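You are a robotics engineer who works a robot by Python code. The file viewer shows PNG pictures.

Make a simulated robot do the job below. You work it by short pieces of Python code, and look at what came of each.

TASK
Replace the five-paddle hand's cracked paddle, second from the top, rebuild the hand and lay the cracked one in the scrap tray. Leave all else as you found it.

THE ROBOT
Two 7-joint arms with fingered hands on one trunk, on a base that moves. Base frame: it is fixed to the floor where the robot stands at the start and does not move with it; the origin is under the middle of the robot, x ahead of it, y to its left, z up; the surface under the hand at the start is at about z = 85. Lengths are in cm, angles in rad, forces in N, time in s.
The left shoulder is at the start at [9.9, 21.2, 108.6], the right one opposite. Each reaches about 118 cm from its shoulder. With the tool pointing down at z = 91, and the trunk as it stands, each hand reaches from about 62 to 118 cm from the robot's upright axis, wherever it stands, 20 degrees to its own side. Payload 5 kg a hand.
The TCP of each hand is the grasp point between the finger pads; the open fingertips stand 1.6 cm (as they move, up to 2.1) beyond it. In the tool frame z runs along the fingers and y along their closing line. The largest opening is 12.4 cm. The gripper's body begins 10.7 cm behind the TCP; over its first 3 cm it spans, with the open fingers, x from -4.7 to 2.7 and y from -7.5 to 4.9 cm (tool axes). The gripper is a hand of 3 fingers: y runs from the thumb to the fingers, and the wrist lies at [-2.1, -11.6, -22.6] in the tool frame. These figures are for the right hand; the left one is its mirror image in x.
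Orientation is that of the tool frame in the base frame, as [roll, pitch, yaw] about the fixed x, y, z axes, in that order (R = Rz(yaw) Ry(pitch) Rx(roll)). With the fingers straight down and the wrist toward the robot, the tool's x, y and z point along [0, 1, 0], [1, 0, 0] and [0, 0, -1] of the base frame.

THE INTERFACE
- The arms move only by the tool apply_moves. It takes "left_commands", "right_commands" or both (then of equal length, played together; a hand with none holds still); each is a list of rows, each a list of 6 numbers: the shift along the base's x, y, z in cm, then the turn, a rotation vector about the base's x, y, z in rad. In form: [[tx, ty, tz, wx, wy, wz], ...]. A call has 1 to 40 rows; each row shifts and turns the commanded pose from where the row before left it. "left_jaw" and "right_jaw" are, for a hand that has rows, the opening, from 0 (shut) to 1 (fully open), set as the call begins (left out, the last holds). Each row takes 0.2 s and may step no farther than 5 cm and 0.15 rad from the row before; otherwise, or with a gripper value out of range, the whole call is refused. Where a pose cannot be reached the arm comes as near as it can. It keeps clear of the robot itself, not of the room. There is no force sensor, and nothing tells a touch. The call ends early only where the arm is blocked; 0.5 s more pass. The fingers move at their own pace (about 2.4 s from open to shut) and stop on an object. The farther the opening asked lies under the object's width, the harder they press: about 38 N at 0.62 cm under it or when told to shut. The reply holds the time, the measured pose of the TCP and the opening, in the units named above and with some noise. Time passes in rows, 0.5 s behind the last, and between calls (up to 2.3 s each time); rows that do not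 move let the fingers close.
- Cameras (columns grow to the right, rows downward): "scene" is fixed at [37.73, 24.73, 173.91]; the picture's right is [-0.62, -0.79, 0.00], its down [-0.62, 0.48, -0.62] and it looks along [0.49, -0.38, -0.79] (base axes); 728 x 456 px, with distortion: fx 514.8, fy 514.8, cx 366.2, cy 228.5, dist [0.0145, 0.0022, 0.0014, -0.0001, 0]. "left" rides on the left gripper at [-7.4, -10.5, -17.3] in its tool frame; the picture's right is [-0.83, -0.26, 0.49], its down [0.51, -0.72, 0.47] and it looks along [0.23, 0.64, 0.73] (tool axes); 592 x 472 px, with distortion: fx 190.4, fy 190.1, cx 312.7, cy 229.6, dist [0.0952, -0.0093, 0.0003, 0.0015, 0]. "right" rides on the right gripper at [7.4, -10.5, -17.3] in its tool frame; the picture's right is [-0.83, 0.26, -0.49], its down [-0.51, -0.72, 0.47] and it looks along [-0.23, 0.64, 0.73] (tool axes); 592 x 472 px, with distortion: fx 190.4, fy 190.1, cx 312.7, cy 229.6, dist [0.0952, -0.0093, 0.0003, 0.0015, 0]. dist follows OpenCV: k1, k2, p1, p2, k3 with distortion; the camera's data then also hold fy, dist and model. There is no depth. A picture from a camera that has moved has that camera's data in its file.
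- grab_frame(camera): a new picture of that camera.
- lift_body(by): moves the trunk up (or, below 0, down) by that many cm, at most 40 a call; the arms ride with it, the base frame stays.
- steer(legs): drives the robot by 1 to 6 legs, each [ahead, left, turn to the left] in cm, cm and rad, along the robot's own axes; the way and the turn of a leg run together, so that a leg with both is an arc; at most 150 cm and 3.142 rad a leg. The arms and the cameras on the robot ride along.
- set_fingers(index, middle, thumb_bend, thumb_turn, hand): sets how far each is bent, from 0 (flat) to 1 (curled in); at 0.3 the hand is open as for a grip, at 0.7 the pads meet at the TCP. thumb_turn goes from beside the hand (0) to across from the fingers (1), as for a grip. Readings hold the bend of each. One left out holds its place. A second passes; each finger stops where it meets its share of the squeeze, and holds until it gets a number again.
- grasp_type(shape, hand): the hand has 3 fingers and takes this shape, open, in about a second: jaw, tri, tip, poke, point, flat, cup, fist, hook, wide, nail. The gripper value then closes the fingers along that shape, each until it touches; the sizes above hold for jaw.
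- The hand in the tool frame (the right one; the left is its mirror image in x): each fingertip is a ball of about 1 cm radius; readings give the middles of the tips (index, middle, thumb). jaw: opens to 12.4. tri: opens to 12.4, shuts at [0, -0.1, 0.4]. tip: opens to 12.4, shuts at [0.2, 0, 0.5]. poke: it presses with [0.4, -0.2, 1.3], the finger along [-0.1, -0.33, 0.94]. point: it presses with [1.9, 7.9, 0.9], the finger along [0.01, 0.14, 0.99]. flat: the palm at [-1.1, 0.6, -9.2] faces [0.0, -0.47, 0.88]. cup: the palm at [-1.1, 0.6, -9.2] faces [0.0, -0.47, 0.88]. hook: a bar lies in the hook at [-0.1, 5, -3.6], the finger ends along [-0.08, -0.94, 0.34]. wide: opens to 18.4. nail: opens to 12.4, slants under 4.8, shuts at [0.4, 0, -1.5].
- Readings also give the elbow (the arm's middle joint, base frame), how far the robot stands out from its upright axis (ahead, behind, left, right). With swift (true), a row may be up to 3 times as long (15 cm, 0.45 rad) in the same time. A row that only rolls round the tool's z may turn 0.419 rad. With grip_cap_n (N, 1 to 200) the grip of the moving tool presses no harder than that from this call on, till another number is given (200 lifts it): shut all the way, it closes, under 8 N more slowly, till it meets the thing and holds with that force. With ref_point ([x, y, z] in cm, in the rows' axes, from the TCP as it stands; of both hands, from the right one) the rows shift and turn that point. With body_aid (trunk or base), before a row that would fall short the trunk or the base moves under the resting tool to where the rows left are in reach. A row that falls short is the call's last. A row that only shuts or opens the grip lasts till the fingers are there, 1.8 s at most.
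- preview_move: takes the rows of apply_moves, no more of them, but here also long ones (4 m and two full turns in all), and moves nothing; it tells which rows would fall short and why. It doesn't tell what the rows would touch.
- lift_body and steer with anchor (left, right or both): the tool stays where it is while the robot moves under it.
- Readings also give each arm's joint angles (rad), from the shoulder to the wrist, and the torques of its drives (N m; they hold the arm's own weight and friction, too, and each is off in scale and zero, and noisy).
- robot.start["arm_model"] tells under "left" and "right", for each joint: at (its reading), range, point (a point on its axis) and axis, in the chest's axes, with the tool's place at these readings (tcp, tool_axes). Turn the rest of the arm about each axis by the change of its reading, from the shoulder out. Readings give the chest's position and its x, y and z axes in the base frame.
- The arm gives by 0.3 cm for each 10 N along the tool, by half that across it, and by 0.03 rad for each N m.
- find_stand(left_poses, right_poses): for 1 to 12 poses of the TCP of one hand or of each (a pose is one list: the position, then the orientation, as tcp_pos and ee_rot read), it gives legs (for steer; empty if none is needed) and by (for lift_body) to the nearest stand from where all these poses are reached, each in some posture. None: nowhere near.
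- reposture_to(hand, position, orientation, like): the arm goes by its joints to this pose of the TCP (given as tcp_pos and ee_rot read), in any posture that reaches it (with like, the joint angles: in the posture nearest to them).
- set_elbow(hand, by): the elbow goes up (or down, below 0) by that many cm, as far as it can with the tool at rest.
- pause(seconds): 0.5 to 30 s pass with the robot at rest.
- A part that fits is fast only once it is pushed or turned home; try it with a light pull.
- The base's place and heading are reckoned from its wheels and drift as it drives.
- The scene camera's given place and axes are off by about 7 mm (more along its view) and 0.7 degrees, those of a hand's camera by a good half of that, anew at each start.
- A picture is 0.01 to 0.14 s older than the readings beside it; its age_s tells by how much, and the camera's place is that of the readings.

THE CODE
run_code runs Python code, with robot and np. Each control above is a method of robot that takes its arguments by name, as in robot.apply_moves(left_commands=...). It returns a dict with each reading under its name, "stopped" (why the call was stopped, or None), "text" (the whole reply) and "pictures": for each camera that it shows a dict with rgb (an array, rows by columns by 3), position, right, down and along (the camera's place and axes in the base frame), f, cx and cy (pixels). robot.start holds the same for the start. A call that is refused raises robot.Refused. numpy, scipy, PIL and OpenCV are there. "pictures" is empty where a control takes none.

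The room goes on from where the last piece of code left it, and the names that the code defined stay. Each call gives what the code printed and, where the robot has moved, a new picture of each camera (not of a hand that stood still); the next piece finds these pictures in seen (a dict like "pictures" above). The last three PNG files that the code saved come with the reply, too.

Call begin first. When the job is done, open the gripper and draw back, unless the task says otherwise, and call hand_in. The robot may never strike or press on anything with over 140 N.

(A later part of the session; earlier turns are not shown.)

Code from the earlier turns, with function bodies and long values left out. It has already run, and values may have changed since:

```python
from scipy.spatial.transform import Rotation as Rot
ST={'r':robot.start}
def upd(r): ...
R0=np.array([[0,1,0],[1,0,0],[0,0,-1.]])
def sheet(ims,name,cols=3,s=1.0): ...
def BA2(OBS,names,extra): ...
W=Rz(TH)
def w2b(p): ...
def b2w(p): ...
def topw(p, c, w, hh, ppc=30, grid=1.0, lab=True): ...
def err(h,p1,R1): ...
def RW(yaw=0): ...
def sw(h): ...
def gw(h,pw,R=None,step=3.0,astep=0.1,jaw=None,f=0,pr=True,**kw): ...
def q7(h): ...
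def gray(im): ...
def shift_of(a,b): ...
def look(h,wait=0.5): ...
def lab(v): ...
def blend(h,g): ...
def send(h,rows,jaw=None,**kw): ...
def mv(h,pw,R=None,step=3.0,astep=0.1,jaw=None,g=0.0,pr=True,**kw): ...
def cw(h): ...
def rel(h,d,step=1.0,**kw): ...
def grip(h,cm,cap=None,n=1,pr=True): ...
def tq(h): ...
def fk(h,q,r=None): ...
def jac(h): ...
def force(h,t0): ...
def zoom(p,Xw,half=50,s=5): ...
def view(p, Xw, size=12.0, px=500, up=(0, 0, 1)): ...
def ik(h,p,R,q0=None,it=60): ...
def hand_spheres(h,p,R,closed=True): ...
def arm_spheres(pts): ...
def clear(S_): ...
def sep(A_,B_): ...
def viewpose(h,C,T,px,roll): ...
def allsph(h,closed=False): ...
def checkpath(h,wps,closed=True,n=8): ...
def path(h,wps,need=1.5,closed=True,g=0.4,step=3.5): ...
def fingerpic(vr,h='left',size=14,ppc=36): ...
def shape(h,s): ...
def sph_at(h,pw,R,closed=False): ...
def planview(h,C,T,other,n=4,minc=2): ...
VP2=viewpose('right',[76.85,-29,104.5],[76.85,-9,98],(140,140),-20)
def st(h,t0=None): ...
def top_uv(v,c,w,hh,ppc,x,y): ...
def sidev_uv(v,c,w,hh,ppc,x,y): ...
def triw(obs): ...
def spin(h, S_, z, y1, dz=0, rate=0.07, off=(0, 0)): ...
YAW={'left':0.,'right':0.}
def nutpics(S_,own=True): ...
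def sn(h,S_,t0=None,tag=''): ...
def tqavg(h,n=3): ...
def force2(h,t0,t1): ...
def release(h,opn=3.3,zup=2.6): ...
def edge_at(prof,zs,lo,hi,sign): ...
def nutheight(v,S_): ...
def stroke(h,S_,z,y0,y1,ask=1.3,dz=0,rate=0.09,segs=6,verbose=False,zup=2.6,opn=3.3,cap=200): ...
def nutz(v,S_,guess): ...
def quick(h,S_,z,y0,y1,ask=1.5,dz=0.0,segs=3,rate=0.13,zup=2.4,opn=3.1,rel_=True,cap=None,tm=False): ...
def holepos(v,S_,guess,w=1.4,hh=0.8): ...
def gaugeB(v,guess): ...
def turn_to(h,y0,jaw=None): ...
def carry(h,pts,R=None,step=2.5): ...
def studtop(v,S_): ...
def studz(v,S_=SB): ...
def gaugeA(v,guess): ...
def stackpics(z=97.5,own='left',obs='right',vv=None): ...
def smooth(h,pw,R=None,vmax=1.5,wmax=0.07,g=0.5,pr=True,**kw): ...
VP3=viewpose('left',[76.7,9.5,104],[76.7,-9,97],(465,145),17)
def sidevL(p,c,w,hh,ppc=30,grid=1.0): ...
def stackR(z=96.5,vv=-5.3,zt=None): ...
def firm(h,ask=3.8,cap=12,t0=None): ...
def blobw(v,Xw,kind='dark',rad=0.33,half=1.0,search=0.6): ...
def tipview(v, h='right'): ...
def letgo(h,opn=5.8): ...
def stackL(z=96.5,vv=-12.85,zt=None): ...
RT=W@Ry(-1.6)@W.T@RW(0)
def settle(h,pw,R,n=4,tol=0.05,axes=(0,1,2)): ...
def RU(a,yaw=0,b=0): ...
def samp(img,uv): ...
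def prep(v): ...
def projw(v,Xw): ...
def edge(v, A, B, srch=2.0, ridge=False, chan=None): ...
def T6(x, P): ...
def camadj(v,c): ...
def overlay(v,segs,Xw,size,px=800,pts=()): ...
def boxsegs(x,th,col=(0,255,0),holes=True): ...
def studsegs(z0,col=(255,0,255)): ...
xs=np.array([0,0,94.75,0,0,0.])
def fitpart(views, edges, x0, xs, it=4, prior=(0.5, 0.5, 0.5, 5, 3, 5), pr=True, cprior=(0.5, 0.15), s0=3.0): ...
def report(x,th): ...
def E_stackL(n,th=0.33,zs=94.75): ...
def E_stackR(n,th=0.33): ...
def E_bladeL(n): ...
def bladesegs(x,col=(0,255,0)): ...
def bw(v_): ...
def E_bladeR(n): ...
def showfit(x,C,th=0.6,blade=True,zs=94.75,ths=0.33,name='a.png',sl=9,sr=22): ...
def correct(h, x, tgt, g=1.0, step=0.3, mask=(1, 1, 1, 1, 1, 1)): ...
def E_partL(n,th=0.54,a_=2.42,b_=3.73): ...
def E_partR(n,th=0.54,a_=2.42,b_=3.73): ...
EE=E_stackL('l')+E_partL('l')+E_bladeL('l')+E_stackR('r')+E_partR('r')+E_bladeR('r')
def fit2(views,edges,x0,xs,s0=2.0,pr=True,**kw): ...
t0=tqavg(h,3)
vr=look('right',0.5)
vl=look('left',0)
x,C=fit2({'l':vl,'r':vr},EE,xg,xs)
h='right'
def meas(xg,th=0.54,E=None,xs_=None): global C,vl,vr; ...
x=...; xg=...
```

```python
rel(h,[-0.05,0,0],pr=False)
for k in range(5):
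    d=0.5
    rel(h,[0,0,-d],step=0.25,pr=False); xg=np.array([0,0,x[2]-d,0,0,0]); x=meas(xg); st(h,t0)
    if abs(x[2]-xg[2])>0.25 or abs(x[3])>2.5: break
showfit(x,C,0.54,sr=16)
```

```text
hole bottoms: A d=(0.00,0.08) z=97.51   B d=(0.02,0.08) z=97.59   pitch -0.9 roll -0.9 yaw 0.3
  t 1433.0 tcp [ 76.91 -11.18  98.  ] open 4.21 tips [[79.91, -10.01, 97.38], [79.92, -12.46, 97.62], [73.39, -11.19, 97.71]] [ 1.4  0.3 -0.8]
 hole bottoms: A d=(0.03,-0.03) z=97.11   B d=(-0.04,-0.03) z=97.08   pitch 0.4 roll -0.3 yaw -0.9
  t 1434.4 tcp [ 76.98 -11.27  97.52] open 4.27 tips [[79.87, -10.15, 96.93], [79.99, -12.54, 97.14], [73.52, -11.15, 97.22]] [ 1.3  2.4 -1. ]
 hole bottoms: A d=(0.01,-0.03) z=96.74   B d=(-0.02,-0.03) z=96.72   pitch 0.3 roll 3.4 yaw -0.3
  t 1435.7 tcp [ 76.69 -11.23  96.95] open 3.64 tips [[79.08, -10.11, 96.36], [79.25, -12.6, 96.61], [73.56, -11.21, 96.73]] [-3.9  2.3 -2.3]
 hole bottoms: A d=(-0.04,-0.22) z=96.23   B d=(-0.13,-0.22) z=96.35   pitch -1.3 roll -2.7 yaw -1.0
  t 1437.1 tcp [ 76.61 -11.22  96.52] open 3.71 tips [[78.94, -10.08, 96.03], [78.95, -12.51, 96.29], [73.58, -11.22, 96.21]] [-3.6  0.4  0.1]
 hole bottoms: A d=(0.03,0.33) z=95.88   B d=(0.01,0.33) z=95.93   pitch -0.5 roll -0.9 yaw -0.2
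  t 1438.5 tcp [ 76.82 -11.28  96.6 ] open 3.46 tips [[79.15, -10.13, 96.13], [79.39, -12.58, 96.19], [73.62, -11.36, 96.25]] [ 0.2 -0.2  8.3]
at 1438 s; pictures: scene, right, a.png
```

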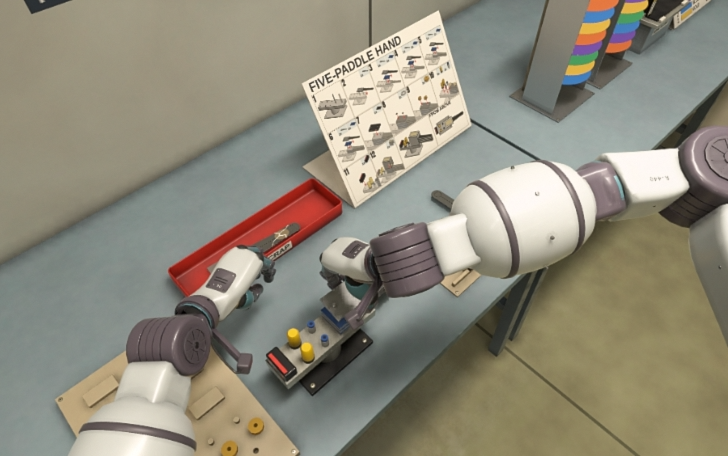

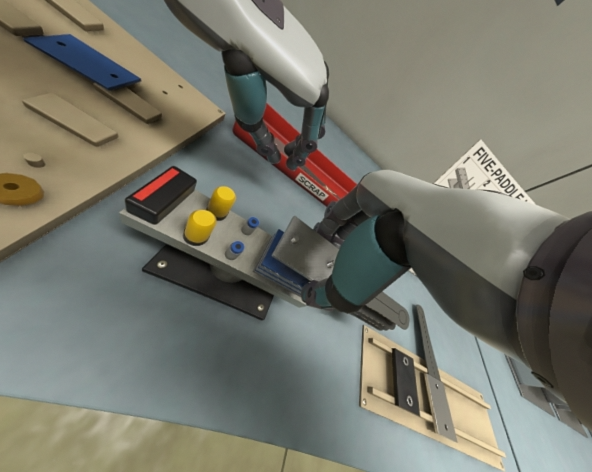

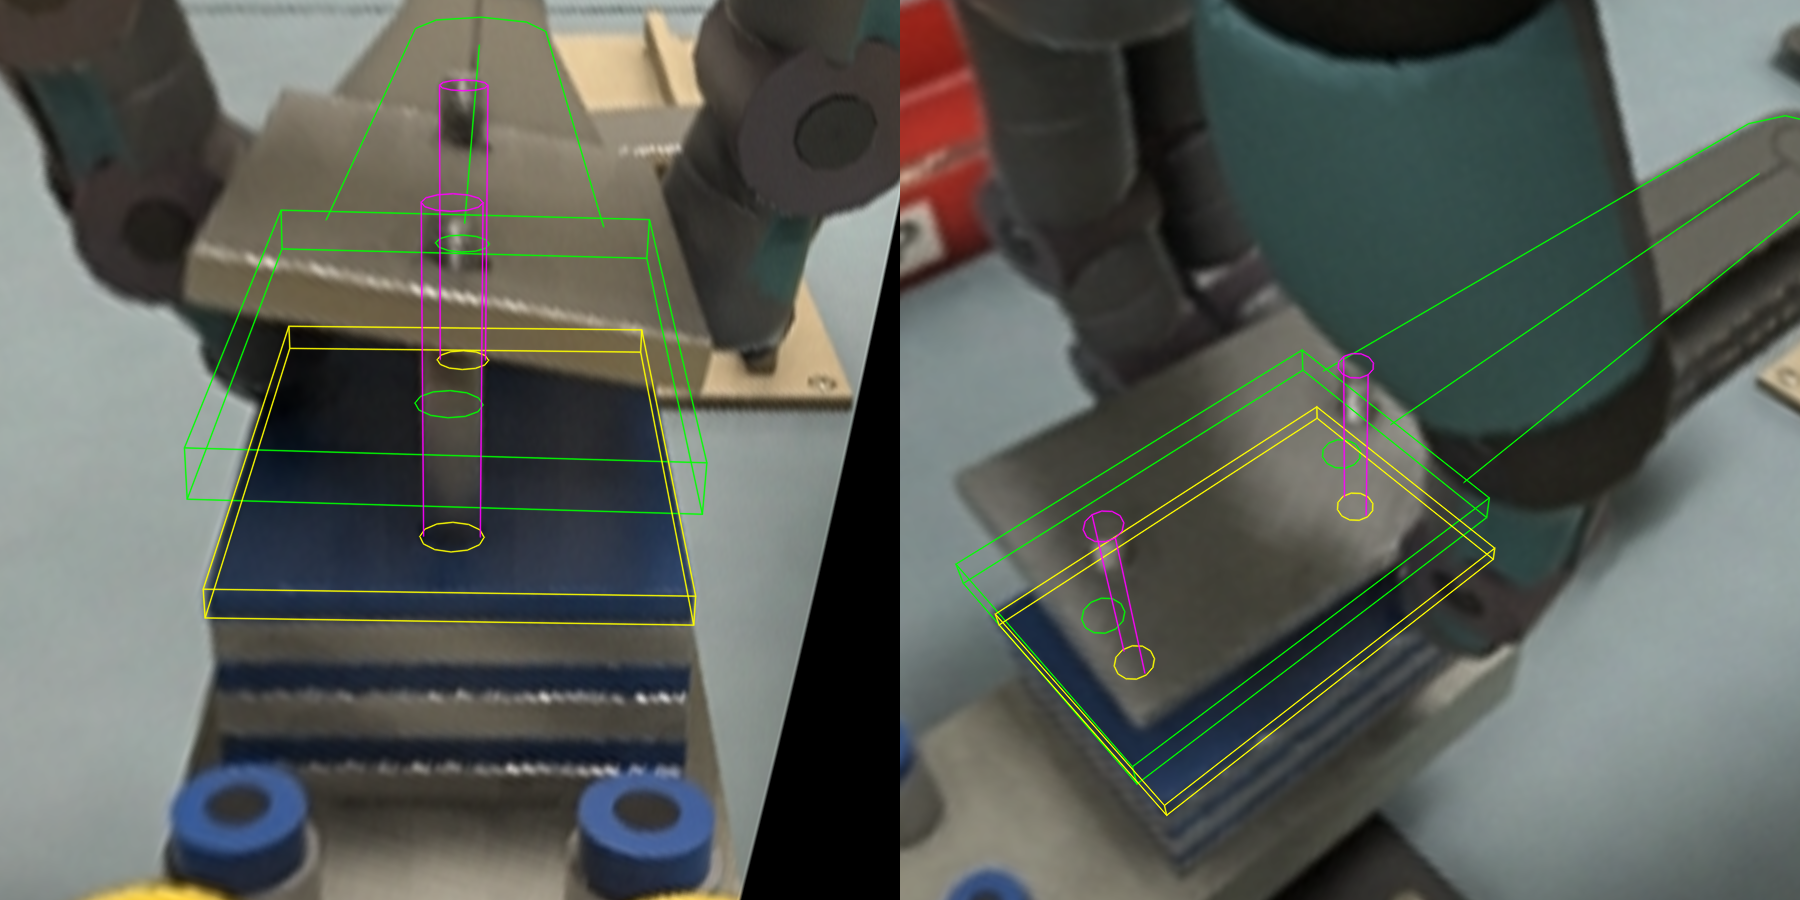

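```python
print(cw(h))
rel(h,[0,0,0.6],step=0.3,pr=False); st(h,t0)
send(h,[[0]*6]*2,grip_cap_n=4); st(h,t0)
grip(h,4.3,pr=False); st(h,t0)
ims=stackR(96.5,zt=97)
grip(h,4.7,pr=False); st(h,t0)
ims+=stackR(96.5,zt=97)
sheet(ims,'a.png',2,1.3)
```

```text
[ 76.981 -11.196  96.015]
  t 1439.3 tcp [ 77.01 -11.26  96.68] open 3.54 tips [[79.7, -10.08, 96.05], [79.75, -12.5, 96.3], [73.66, -11.28, 96.31]] [-1.4 -0.3  0.1]
  t 1440.1 tcp [ 77.01 -11.26  96.64] open 3.77 tips [[79.51, -10.19, 96.11], [79.57, -12.56, 96.38], [73.66, -11.29, 96.28]] [-1.2 -0.  -0.8]
  t 1441.0 tcp [ 76.95 -11.24  96.59] open 4.22 tips [[79.64, -10.17, 96.0], [79.84, -12.5, 96.35], [73.37, -11.18, 96.13]] [ 1.  -0.3 -0.1]
  t 1442.2 tcp [ 76.95 -11.24  96.61] open 4.82 tips [[79.86, -10.14, 96.1], [79.97, -12.47, 96.41], [73.12, -11.21, 96.29]] [ 1.9 -0.5  0.6]
at 1443 s; pictures: scene, right, a.png
```

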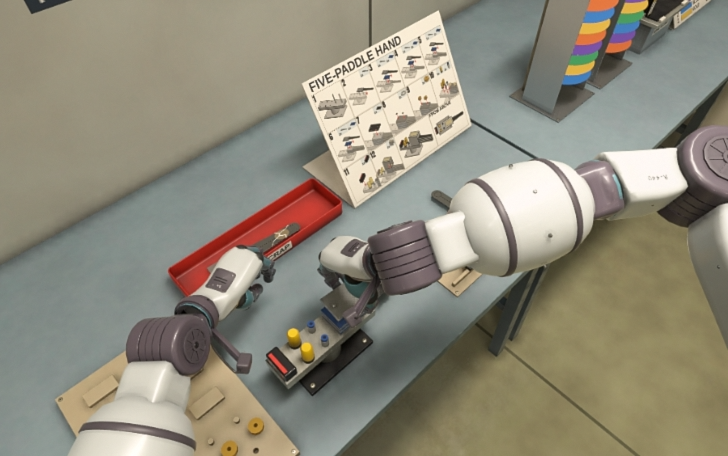

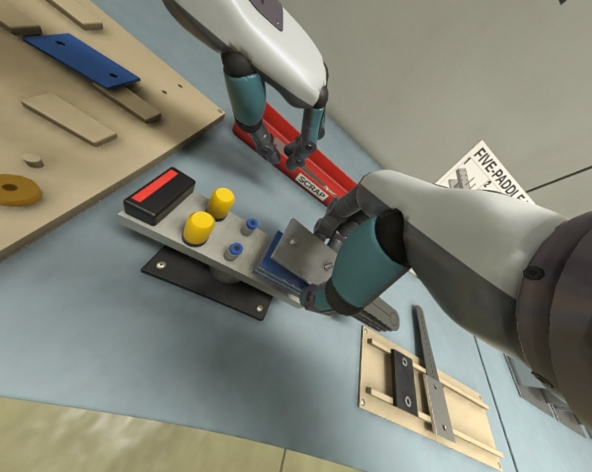

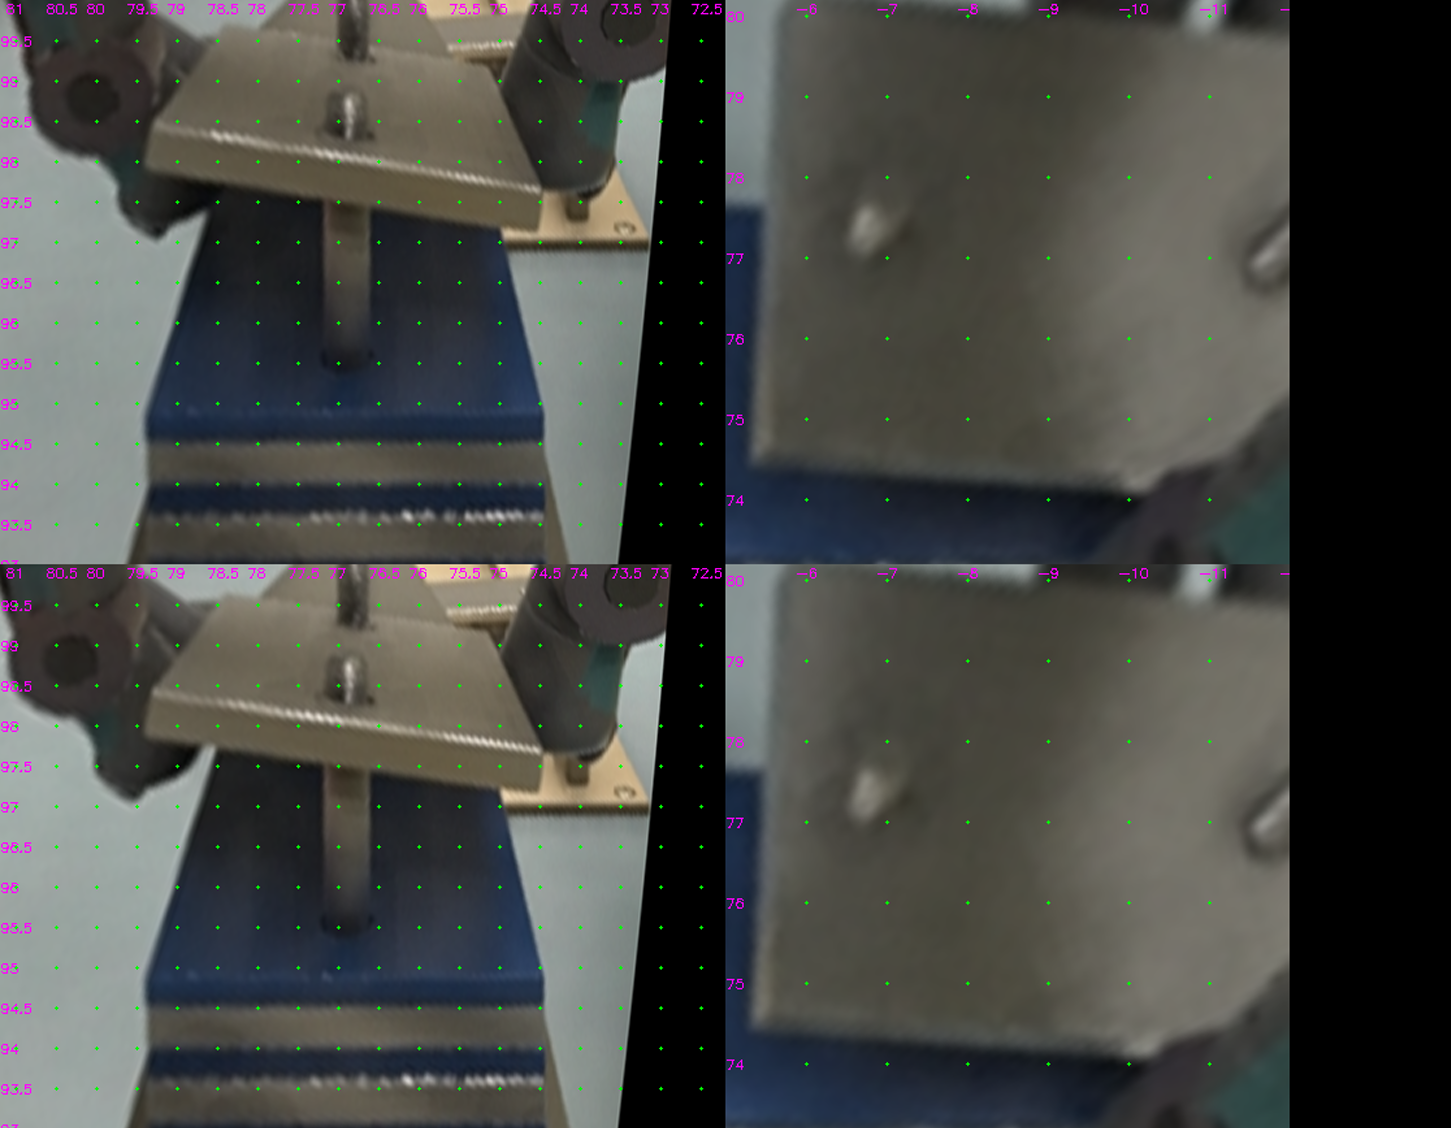

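```python
grip(h,6.2,cap=200,pr=False); st(h,t0)
ims=stackR(96.5,zt=97)
mv(h,[76.85,-11.1,101.5],RW(0),step=0.8,astep=0.02,g=0.4)
ims+=stackR(96.5,zt=97)
sheet(ims,'a.png',2,1.3)
```

```text
t 1443.5 tcp [ 76.95 -11.24  96.61] open 6.1 tips [[81.02, -10.13, 96.12], [81.01, -12.62, 96.41], [72.78, -11.34, 96.27]] [1.5 0.  1.2]
right t 1446.4 W [ 76.84 -11.17 101.42] rv [0.06 0.03 0.21] open 6.1 stop None
at 1447 s; pictures: scene, right, a.png
```

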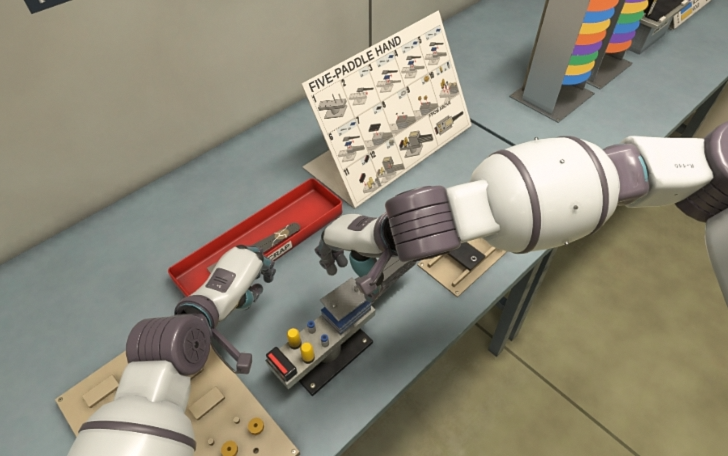

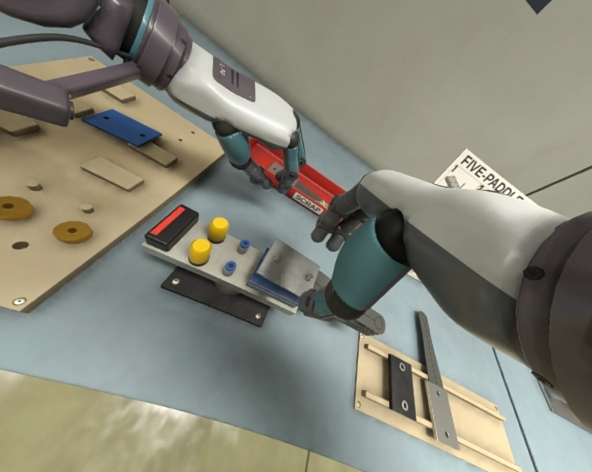

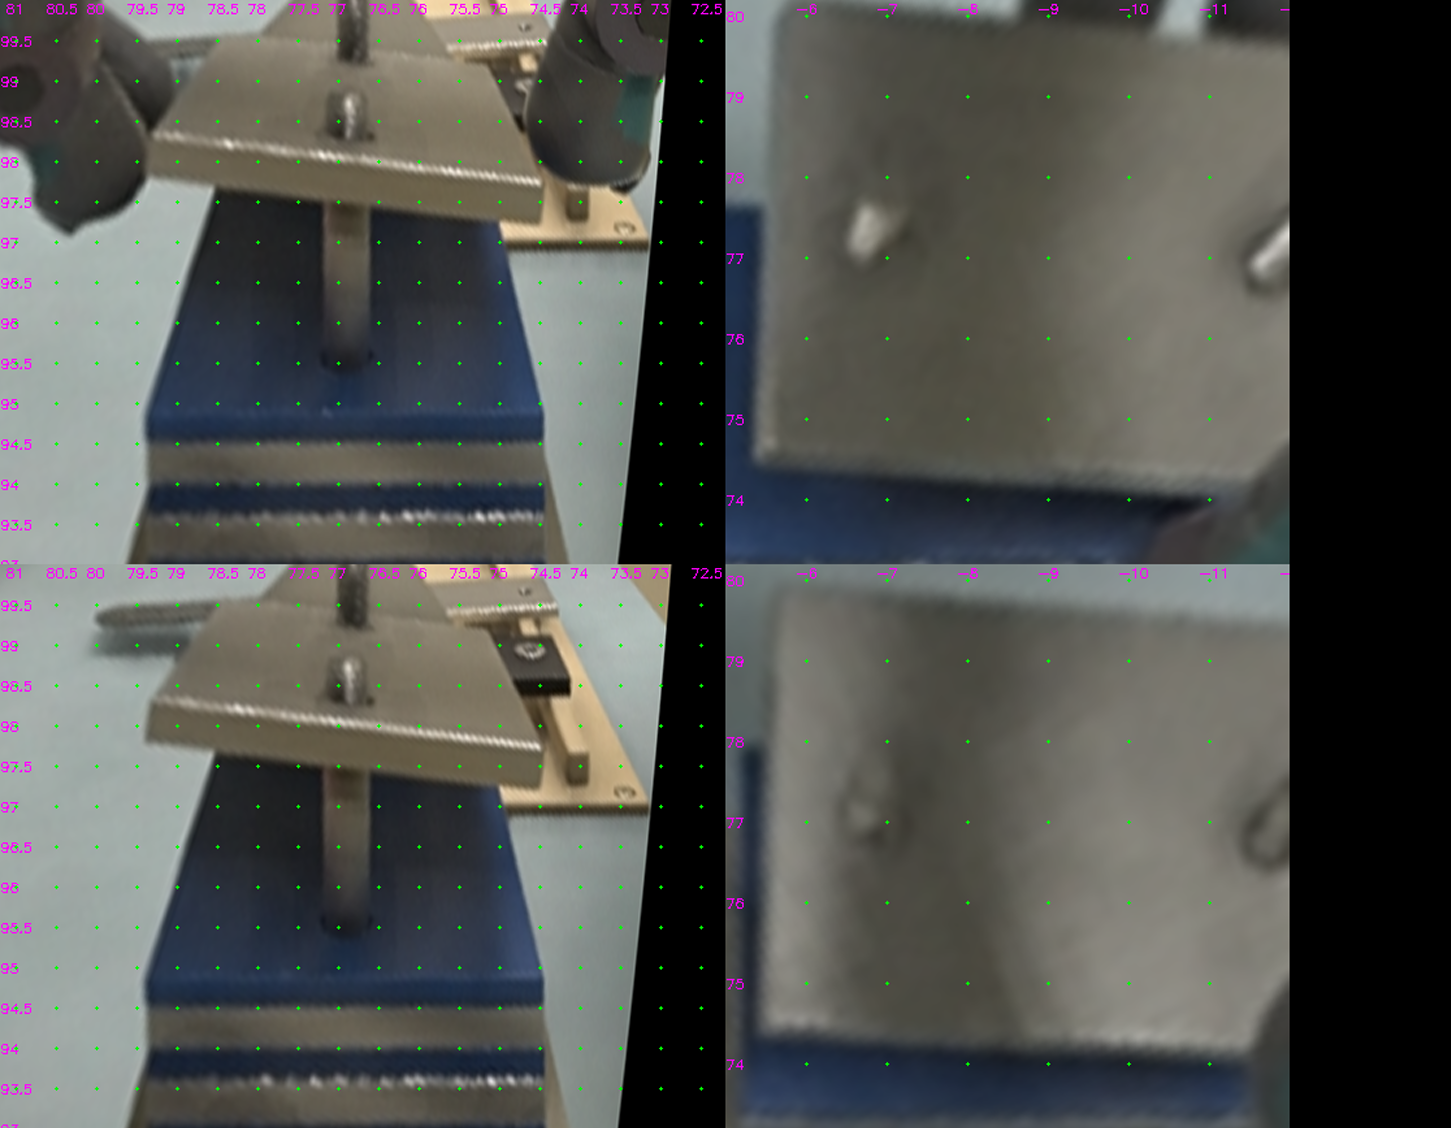

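```python
grip(h,1.7,cap=200,pr=False); st(h)
mv(h,[76.7,-9.0,100.0],RW(0),step=0.8,g=0.4); settle(h,[76.7,-9.0,99.9],RW(0),n=2); st(h)
t0=tqavg(h,3); ims=[]
for k in range(4):
    rel(h,[0,0,-0.25],step=0.15,pr=False); upd(robot.pause(seconds=0.5)); st(h,t0)
    ims.append(stackR(97,zt=97)[0])
    if force(h,t0)[2]>6: break
sheet(ims,'a.png',2,1.3)
```

```text
t 1449.0 tcp [ 76.85 -11.17 101.41] open 1.62 tips [[78.65, -9.93, 100.96], [78.7, -12.45, 100.94], [74.86, -11.21, 101.1]] 
right t 1450.6 W [76.62 -8.92 99.95] rv [0.06 0.03 0.21] open 1.67 stop None
  t 1451.1 tcp [76.62 -8.92 99.95] open 1.67 tips [[78.41, -7.59, 99.39], [78.47, -10.21, 99.48], [74.63, -8.96, 99.64]] 
  t 1453.9 tcp [76.71 -9.01 99.8 ] open 1.67 tips [[78.5, -7.68, 99.24], [78.56, -10.3, 99.33], [74.72, -9.05, 99.49]] [ 0.3  0.5 -0.4]
  t 1455.6 tcp [76.46 -8.96 99.59] open 1.67 tips [[78.24, -7.62, 99.03], [78.3, -10.24, 99.12], [74.47, -9.0, 99.28]] [-0.1 -0.4 -0.1]
  t 1457.4 tcp [76.58 -8.93 99.33] open 1.67 tips [[78.37, -7.59, 98.77], [78.43, -10.21, 98.86], [74.59, -8.97, 99.02]] [ 1.1  0.6 -0.6]
  t 1459.0 tcp [76.7  -9.   99.15] open 1.67 tips [[78.48, -7.66, 98.59], [78.54, -10.28, 98.68], [74.71, -9.04, 98.84]] [ 0.9  0.4 -0.4]
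at 1460 s; pictures: scene, right, a.png
```

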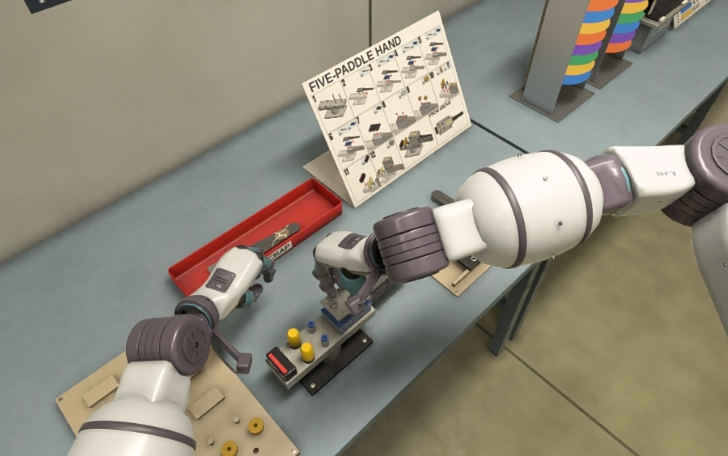

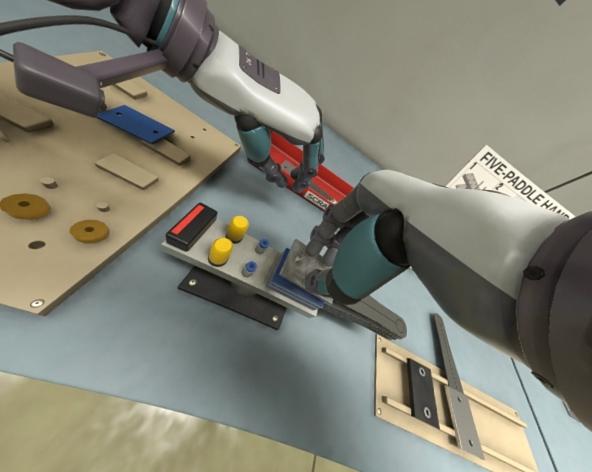

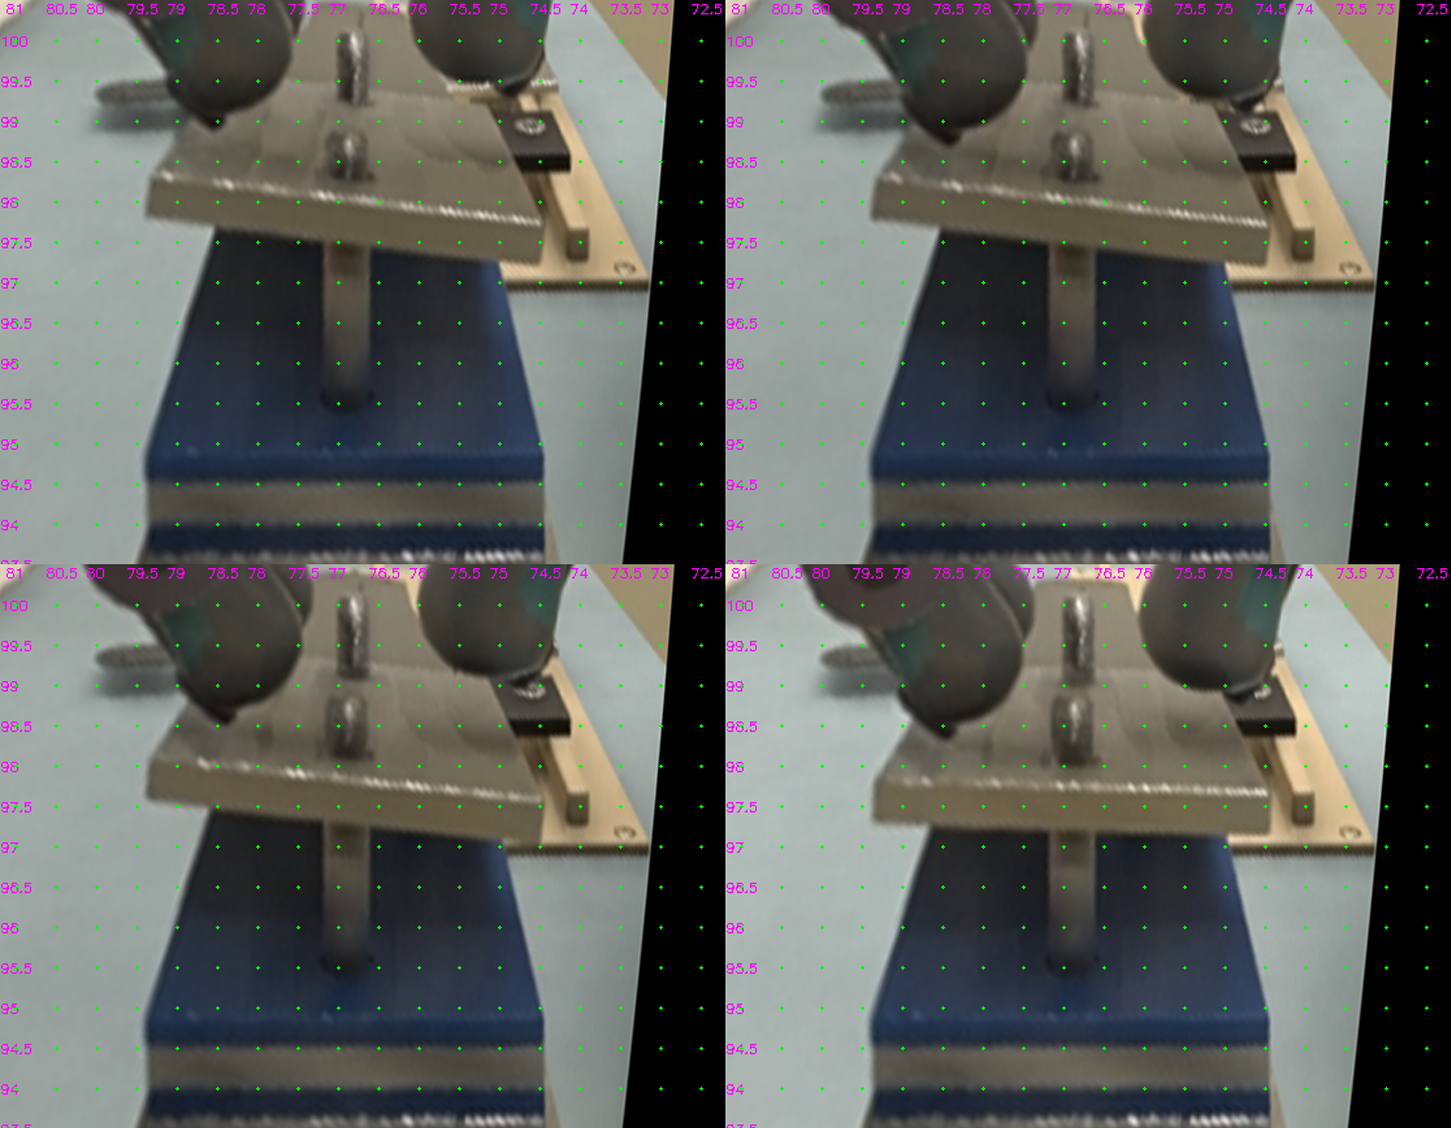

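```python
ims=[]
for k in range(6):
    rel(h,[0,0,-0.25],step=0.15,pr=False); upd(robot.pause(seconds=0.5)); st(h,t0)
    ims.append(sidevL(look('left',0),[76.7,-5.3,96.7],9,7,62,grid=0.5))
    if force(h,t0)[2]>6: break
sheet(ims,'a.png',3,1.1)
```

```text
t 1460.7 tcp [76.47 -9.06 98.7 ] open 1.68 tips [[78.25, -7.72, 98.14], [78.31, -10.34, 98.23], [74.48, -9.1, 98.39]] [ 1.3  0.8 -0.5]
  t 1462.1 tcp [76.69 -8.96 98.55] open 1.66 tips [[78.47, -7.62, 97.99], [78.53, -10.24, 98.08], [74.7, -9.0, 98.24]] [ 1.5  0.8 -0.7]
  t 1463.4 tcp [76.66 -8.97 98.37] open 1.66 tips [[78.44, -7.63, 97.81], [78.5, -10.25, 97.9], [74.67, -9.01, 98.06]] [0.  0.3 0.2]
  t 1464.6 tcp [76.77 -8.97 98.14] open 1.66 tips [[78.55, -7.63, 97.58], [78.61, -10.25, 97.67], [74.78, -9.01, 97.83]] [ 1.   1.  -0.6]
  t 1465.7 tcp [76.59 -9.03 97.85] open 1.66 tips [[78.38, -7.69, 97.29], [78.44, -10.31, 97.38], [74.6, -9.07, 97.54]] [ 0.9  0.3 -0.6]
  t 1466.8 tcp [76.69 -8.89 97.68] open 1.66 tips [[78.47, -7.55, 97.12], [78.53, -10.17, 97.21], [74.7, -8.93, 97.37]] [ 1.   0.5 -0.7]
at 1467 s; pictures: scene, right, a.png
```

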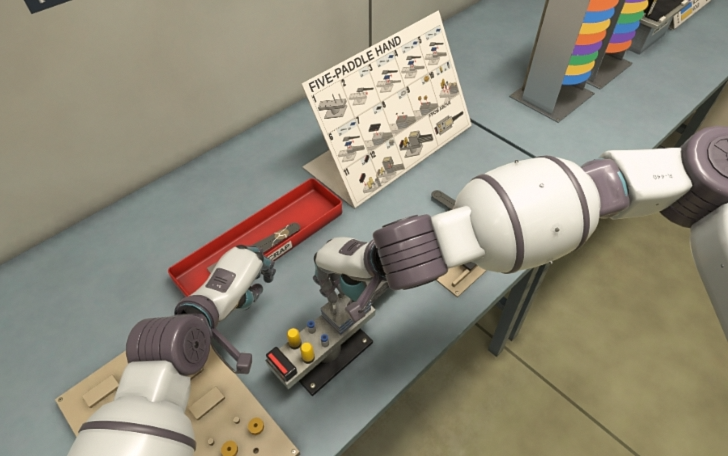

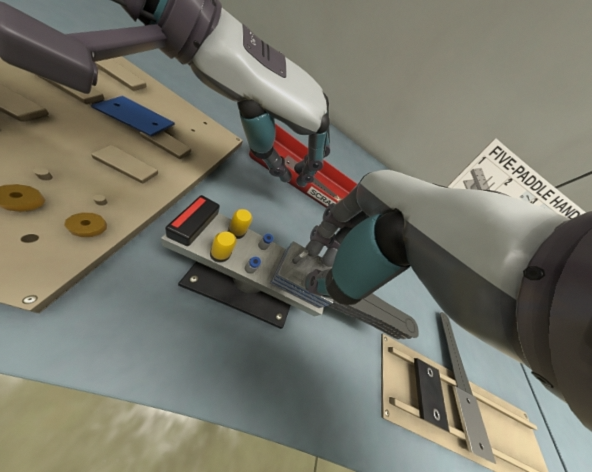

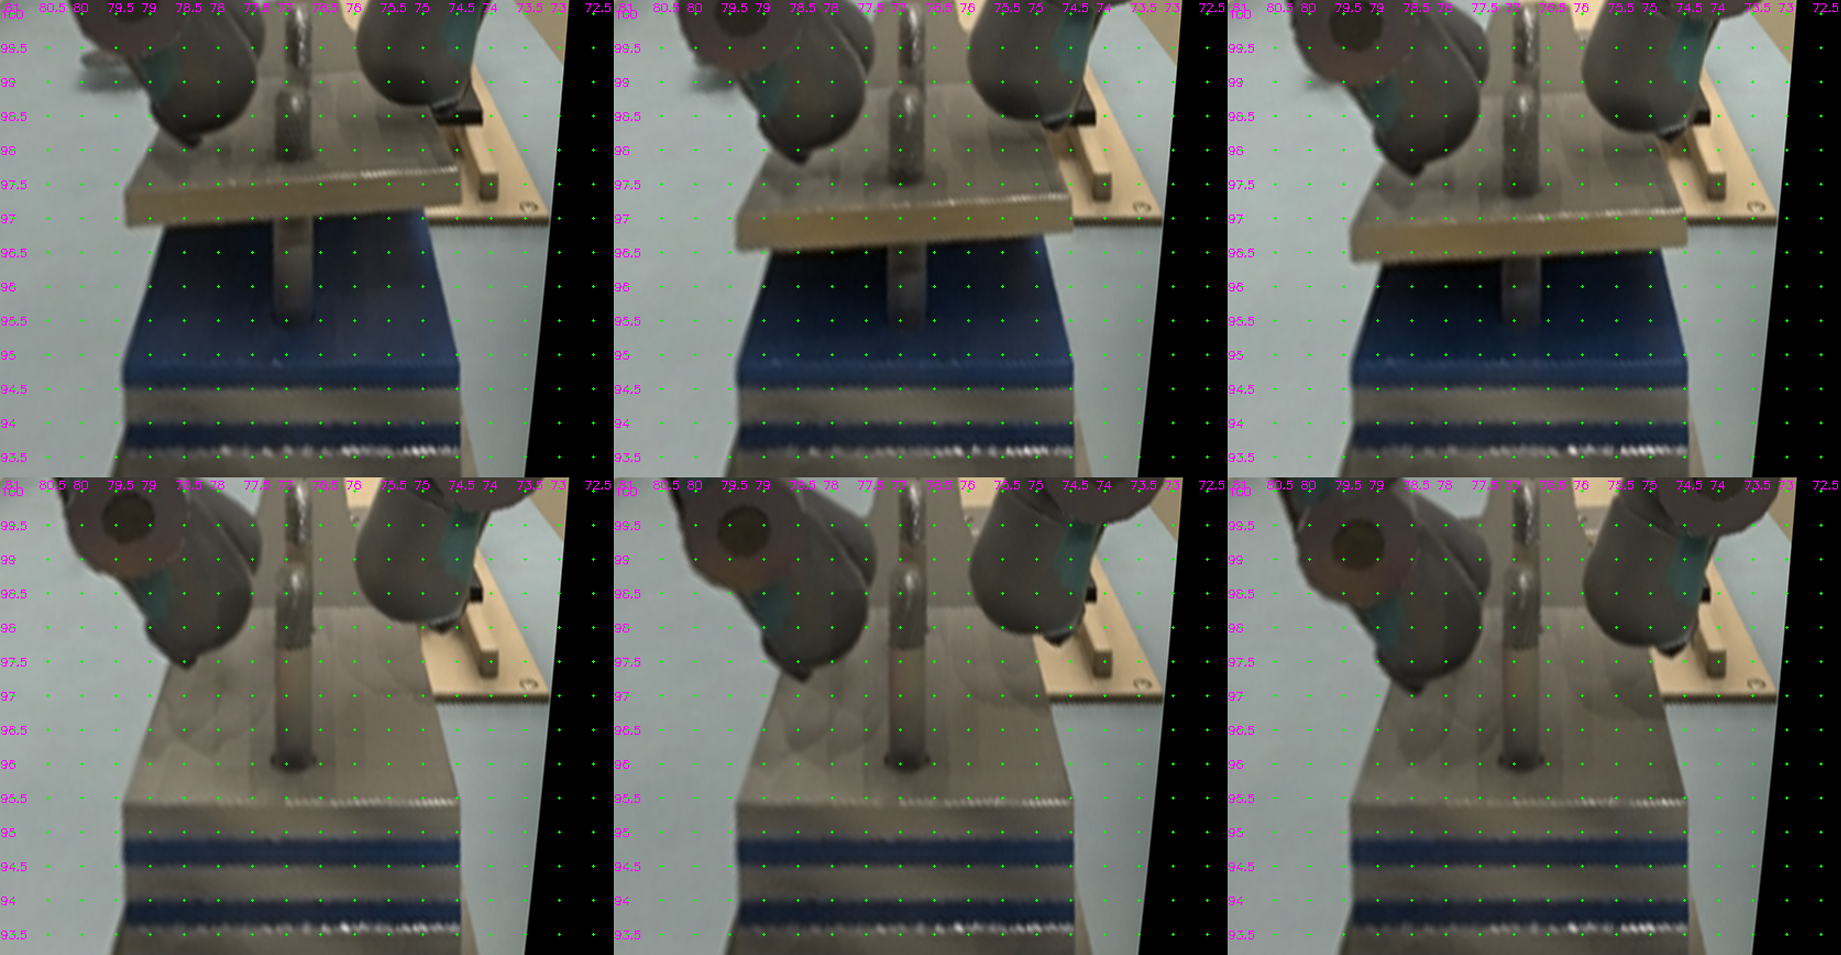

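```python
mv(h,[76.7,-9.0,102.0],RW(0),step=1.0,g=0.4)
ims=stackR(95.5,zt=95.3); VSEAT1=(ST['vo'],ST['vl'])
sheet(ims,'b.png',2,1.2)
shape(h,'nail'); ims=[]
for o in (6.4,5.8,5.3,4.8,4.3,3.5):
    grip(h,o,cap=200,pr=False); st(h); print('      ',ST['r']['right_fingertips'])
    ims.append(sidevL(look('left',0.5),[76.7,-8.6,101.8],11,5,56,grid=0.5))
sheet(ims,'a.png',3,1.0)
```

```text
right t 1468.7 W [ 76.64  -9.17 102.18] rv [0.06 0.03 0.21] open 1.66 stop None
  t 1471.8 tcp [ 76.64  -9.17 102.29] open 6.42 tips [[80.68, -9.18, 102.4], [76.15, -10.45, 107.96], [72.37, -9.11, 102.44]] 
       [[-0.03, 4.04, -0.11], [-1.28, -0.5, -5.67], [0.07, -4.27, -0.15]]
  t 1473.2 tcp [ 76.64  -9.17 102.29] open 5.98 tips [[80.15, -8.94, 102.79], [76.26, -10.46, 108.01], [72.95, -9.03, 102.87]] 
       [[0.21, 3.51, -0.5], [-1.29, -0.39, -5.72], [0.15, -3.69, -0.58]]
  t 1474.8 tcp [ 76.64  -9.17 102.29] open 5.25 tips [[80.06, -8.96, 103.32], [76.26, -10.46, 108.01], [73.11, -9.02, 103.49]] 
       [[0.2, 3.42, -1.03], [-1.29, -0.39, -5.72], [0.16, -3.53, -1.2]]
  t 1476.4 tcp [ 76.64  -9.17 102.29] open 4.72 tips [[79.89, -8.87, 103.8], [76.26, -10.46, 108.01], [73.21, -9.03, 104.07]] 
       [[0.29, 3.25, -1.51], [-1.29, -0.39, -5.72], [0.15, -3.43, -1.78]]
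  t 1477.7 tcp [ 76.64  -9.17 102.29] open 4.29 tips [[79.74, -8.73, 103.74], [76.26, -10.46, 108.01], [73.44, -8.85, 103.97]] 
       [[0.43, 3.1, -1.45], [-1.29, -0.39, -5.72], [0.33, -3.2, -1.68]]
  t 1479.2 tcp [ 76.64  -9.17 102.29] open 3.47 tips [[79.39, -8.8, 103.81], [76.16, -10.44, 108.01], [73.89, -8.94, 103.97]] 
       [[0.36, 2.75, -1.52], [-1.27, -0.49, -5.72], [0.24, -2.75, -1.68]]
at 1480 s; pictures: scene, right, b.png, a.png
```

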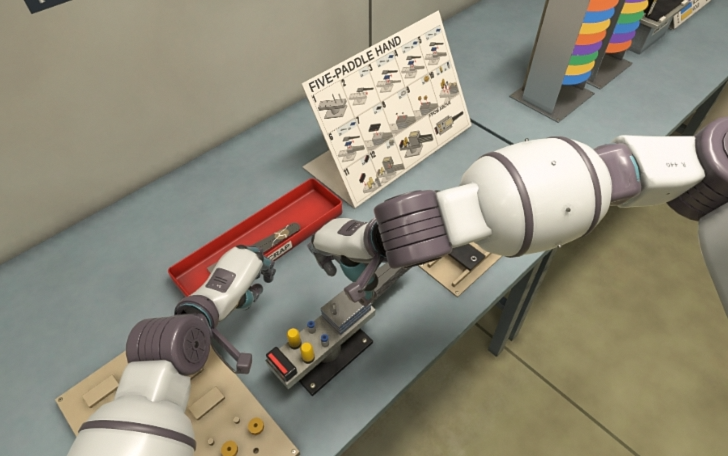

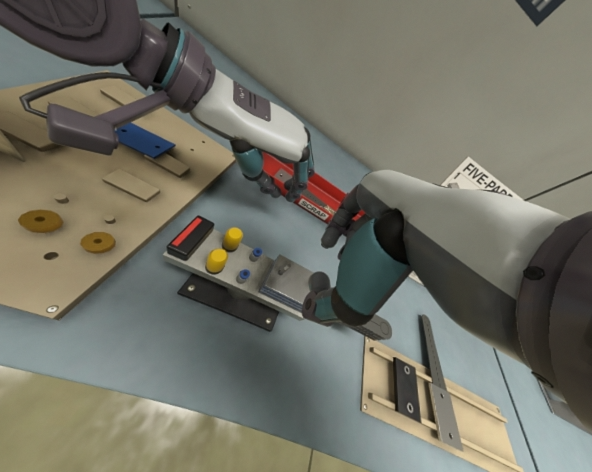

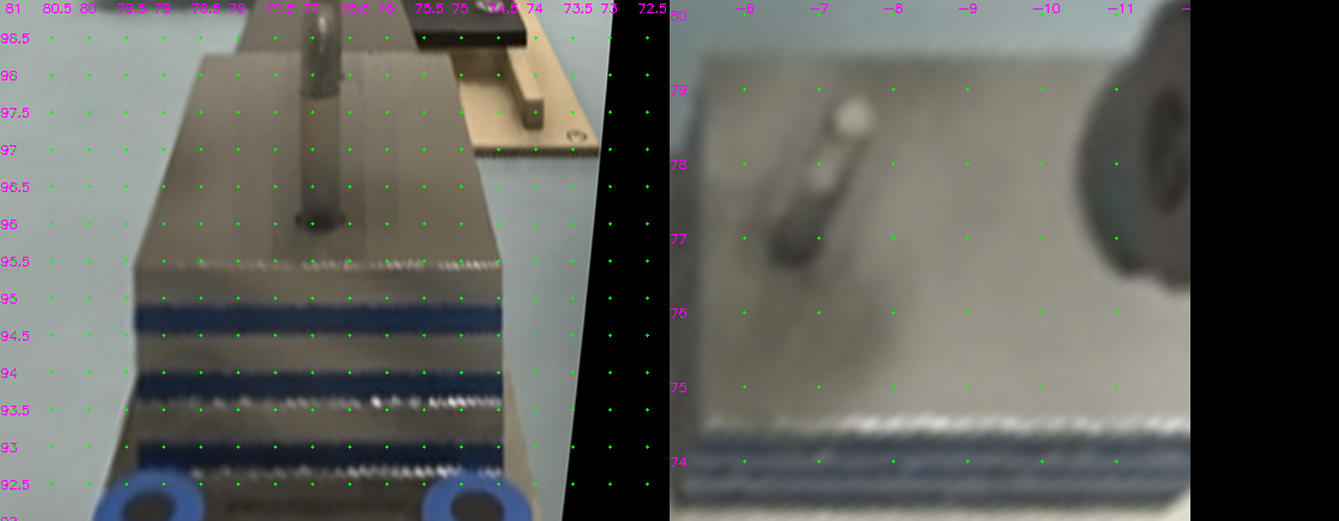

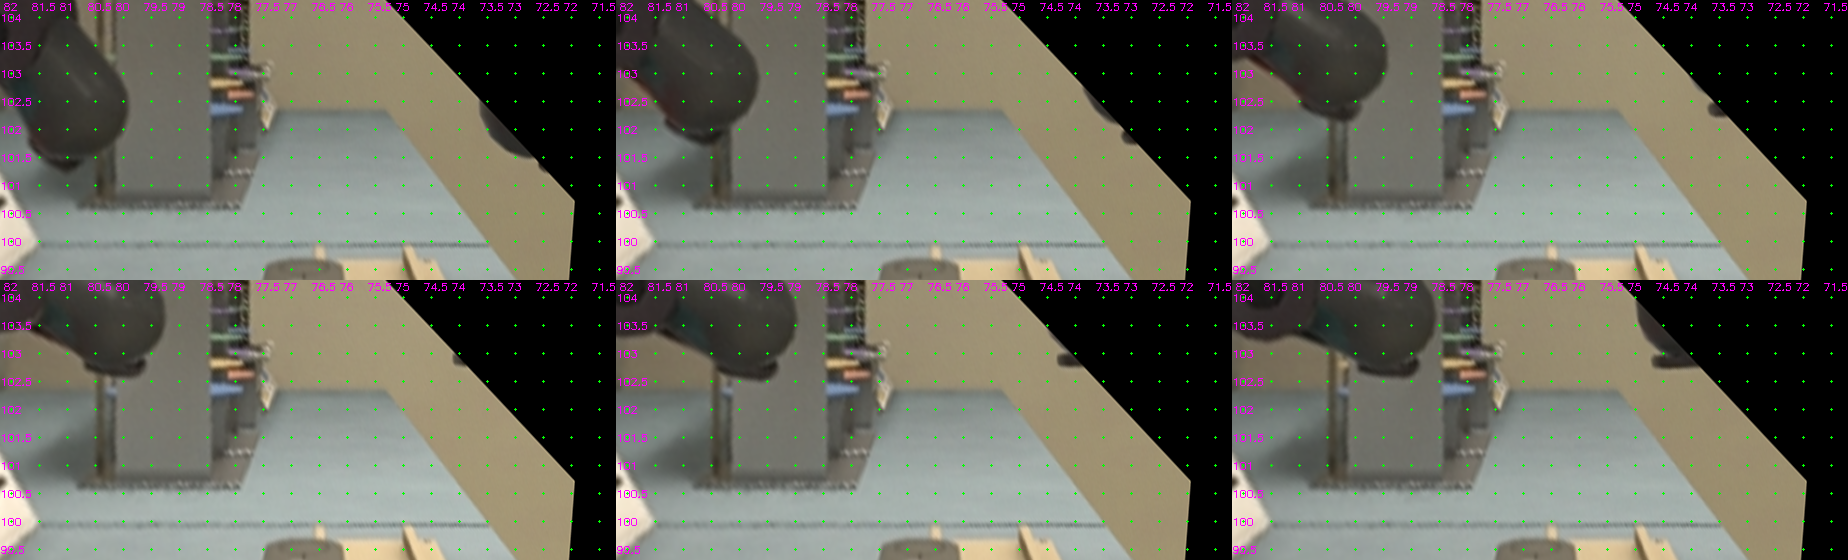

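```python
mv('right',[76.7,-12,107],RW(0),step=2,pr=False); shape('right','tri'); grip('right',0.5,cap=200,pr=False)
ok=path('left',[(VP3[0]+np.array([0,4,10]),VP3[1]),(w2b([91,23,103]),RW(0))]); YAW['left']=0
ok2=path('right',[(VP2[0]+w2b([-3,-8,12]),VP2[1]),VP2])
grip('left',5.8,cap=200,pr=False)
mv('left',[91,25,95],RW(0),step=2,g=0.4)
vl=look('left'); vr=look('right',0); vs=look('scene',0); print(b2w(vr['position']))
sheet([topw(vl,[89,22,87.3],16,16,38),topw(vs,[89,22,87.3],16,16,38),view(vr,[90,22,87],18,608)],'a.png',3)
print(RT, Rot.from_matrix(W.T@RT@R0.T).as_rotvec(degrees=True))
```

```text
clear room 5.9 other arm 8.7
left t 1489.6 W [ 91.19  23.08 103.15] rv [ 0.17  0.09 -0.25] open 0.51 stop None
clear room 5.5 other arm 23.0
right t 1494.2 W [ 94.44 -17.05  97.31] rv [ 12.29 -34.42  57.85] open 0.5 stop None
left t 1497.7 W [91.15 24.96 94.87] rv [0.34 0.09 0.21] open 5.73 stop None
[ 76.822 -29.034 104.632]
[[-0.099  0.995  0.028]
 [ 0.995  0.099  0.003]
 [ 0.     0.028 -1.   ]] [ 0.  -1.6  0. ]
at 1498 s; pictures: scene, right, left, a.png
```

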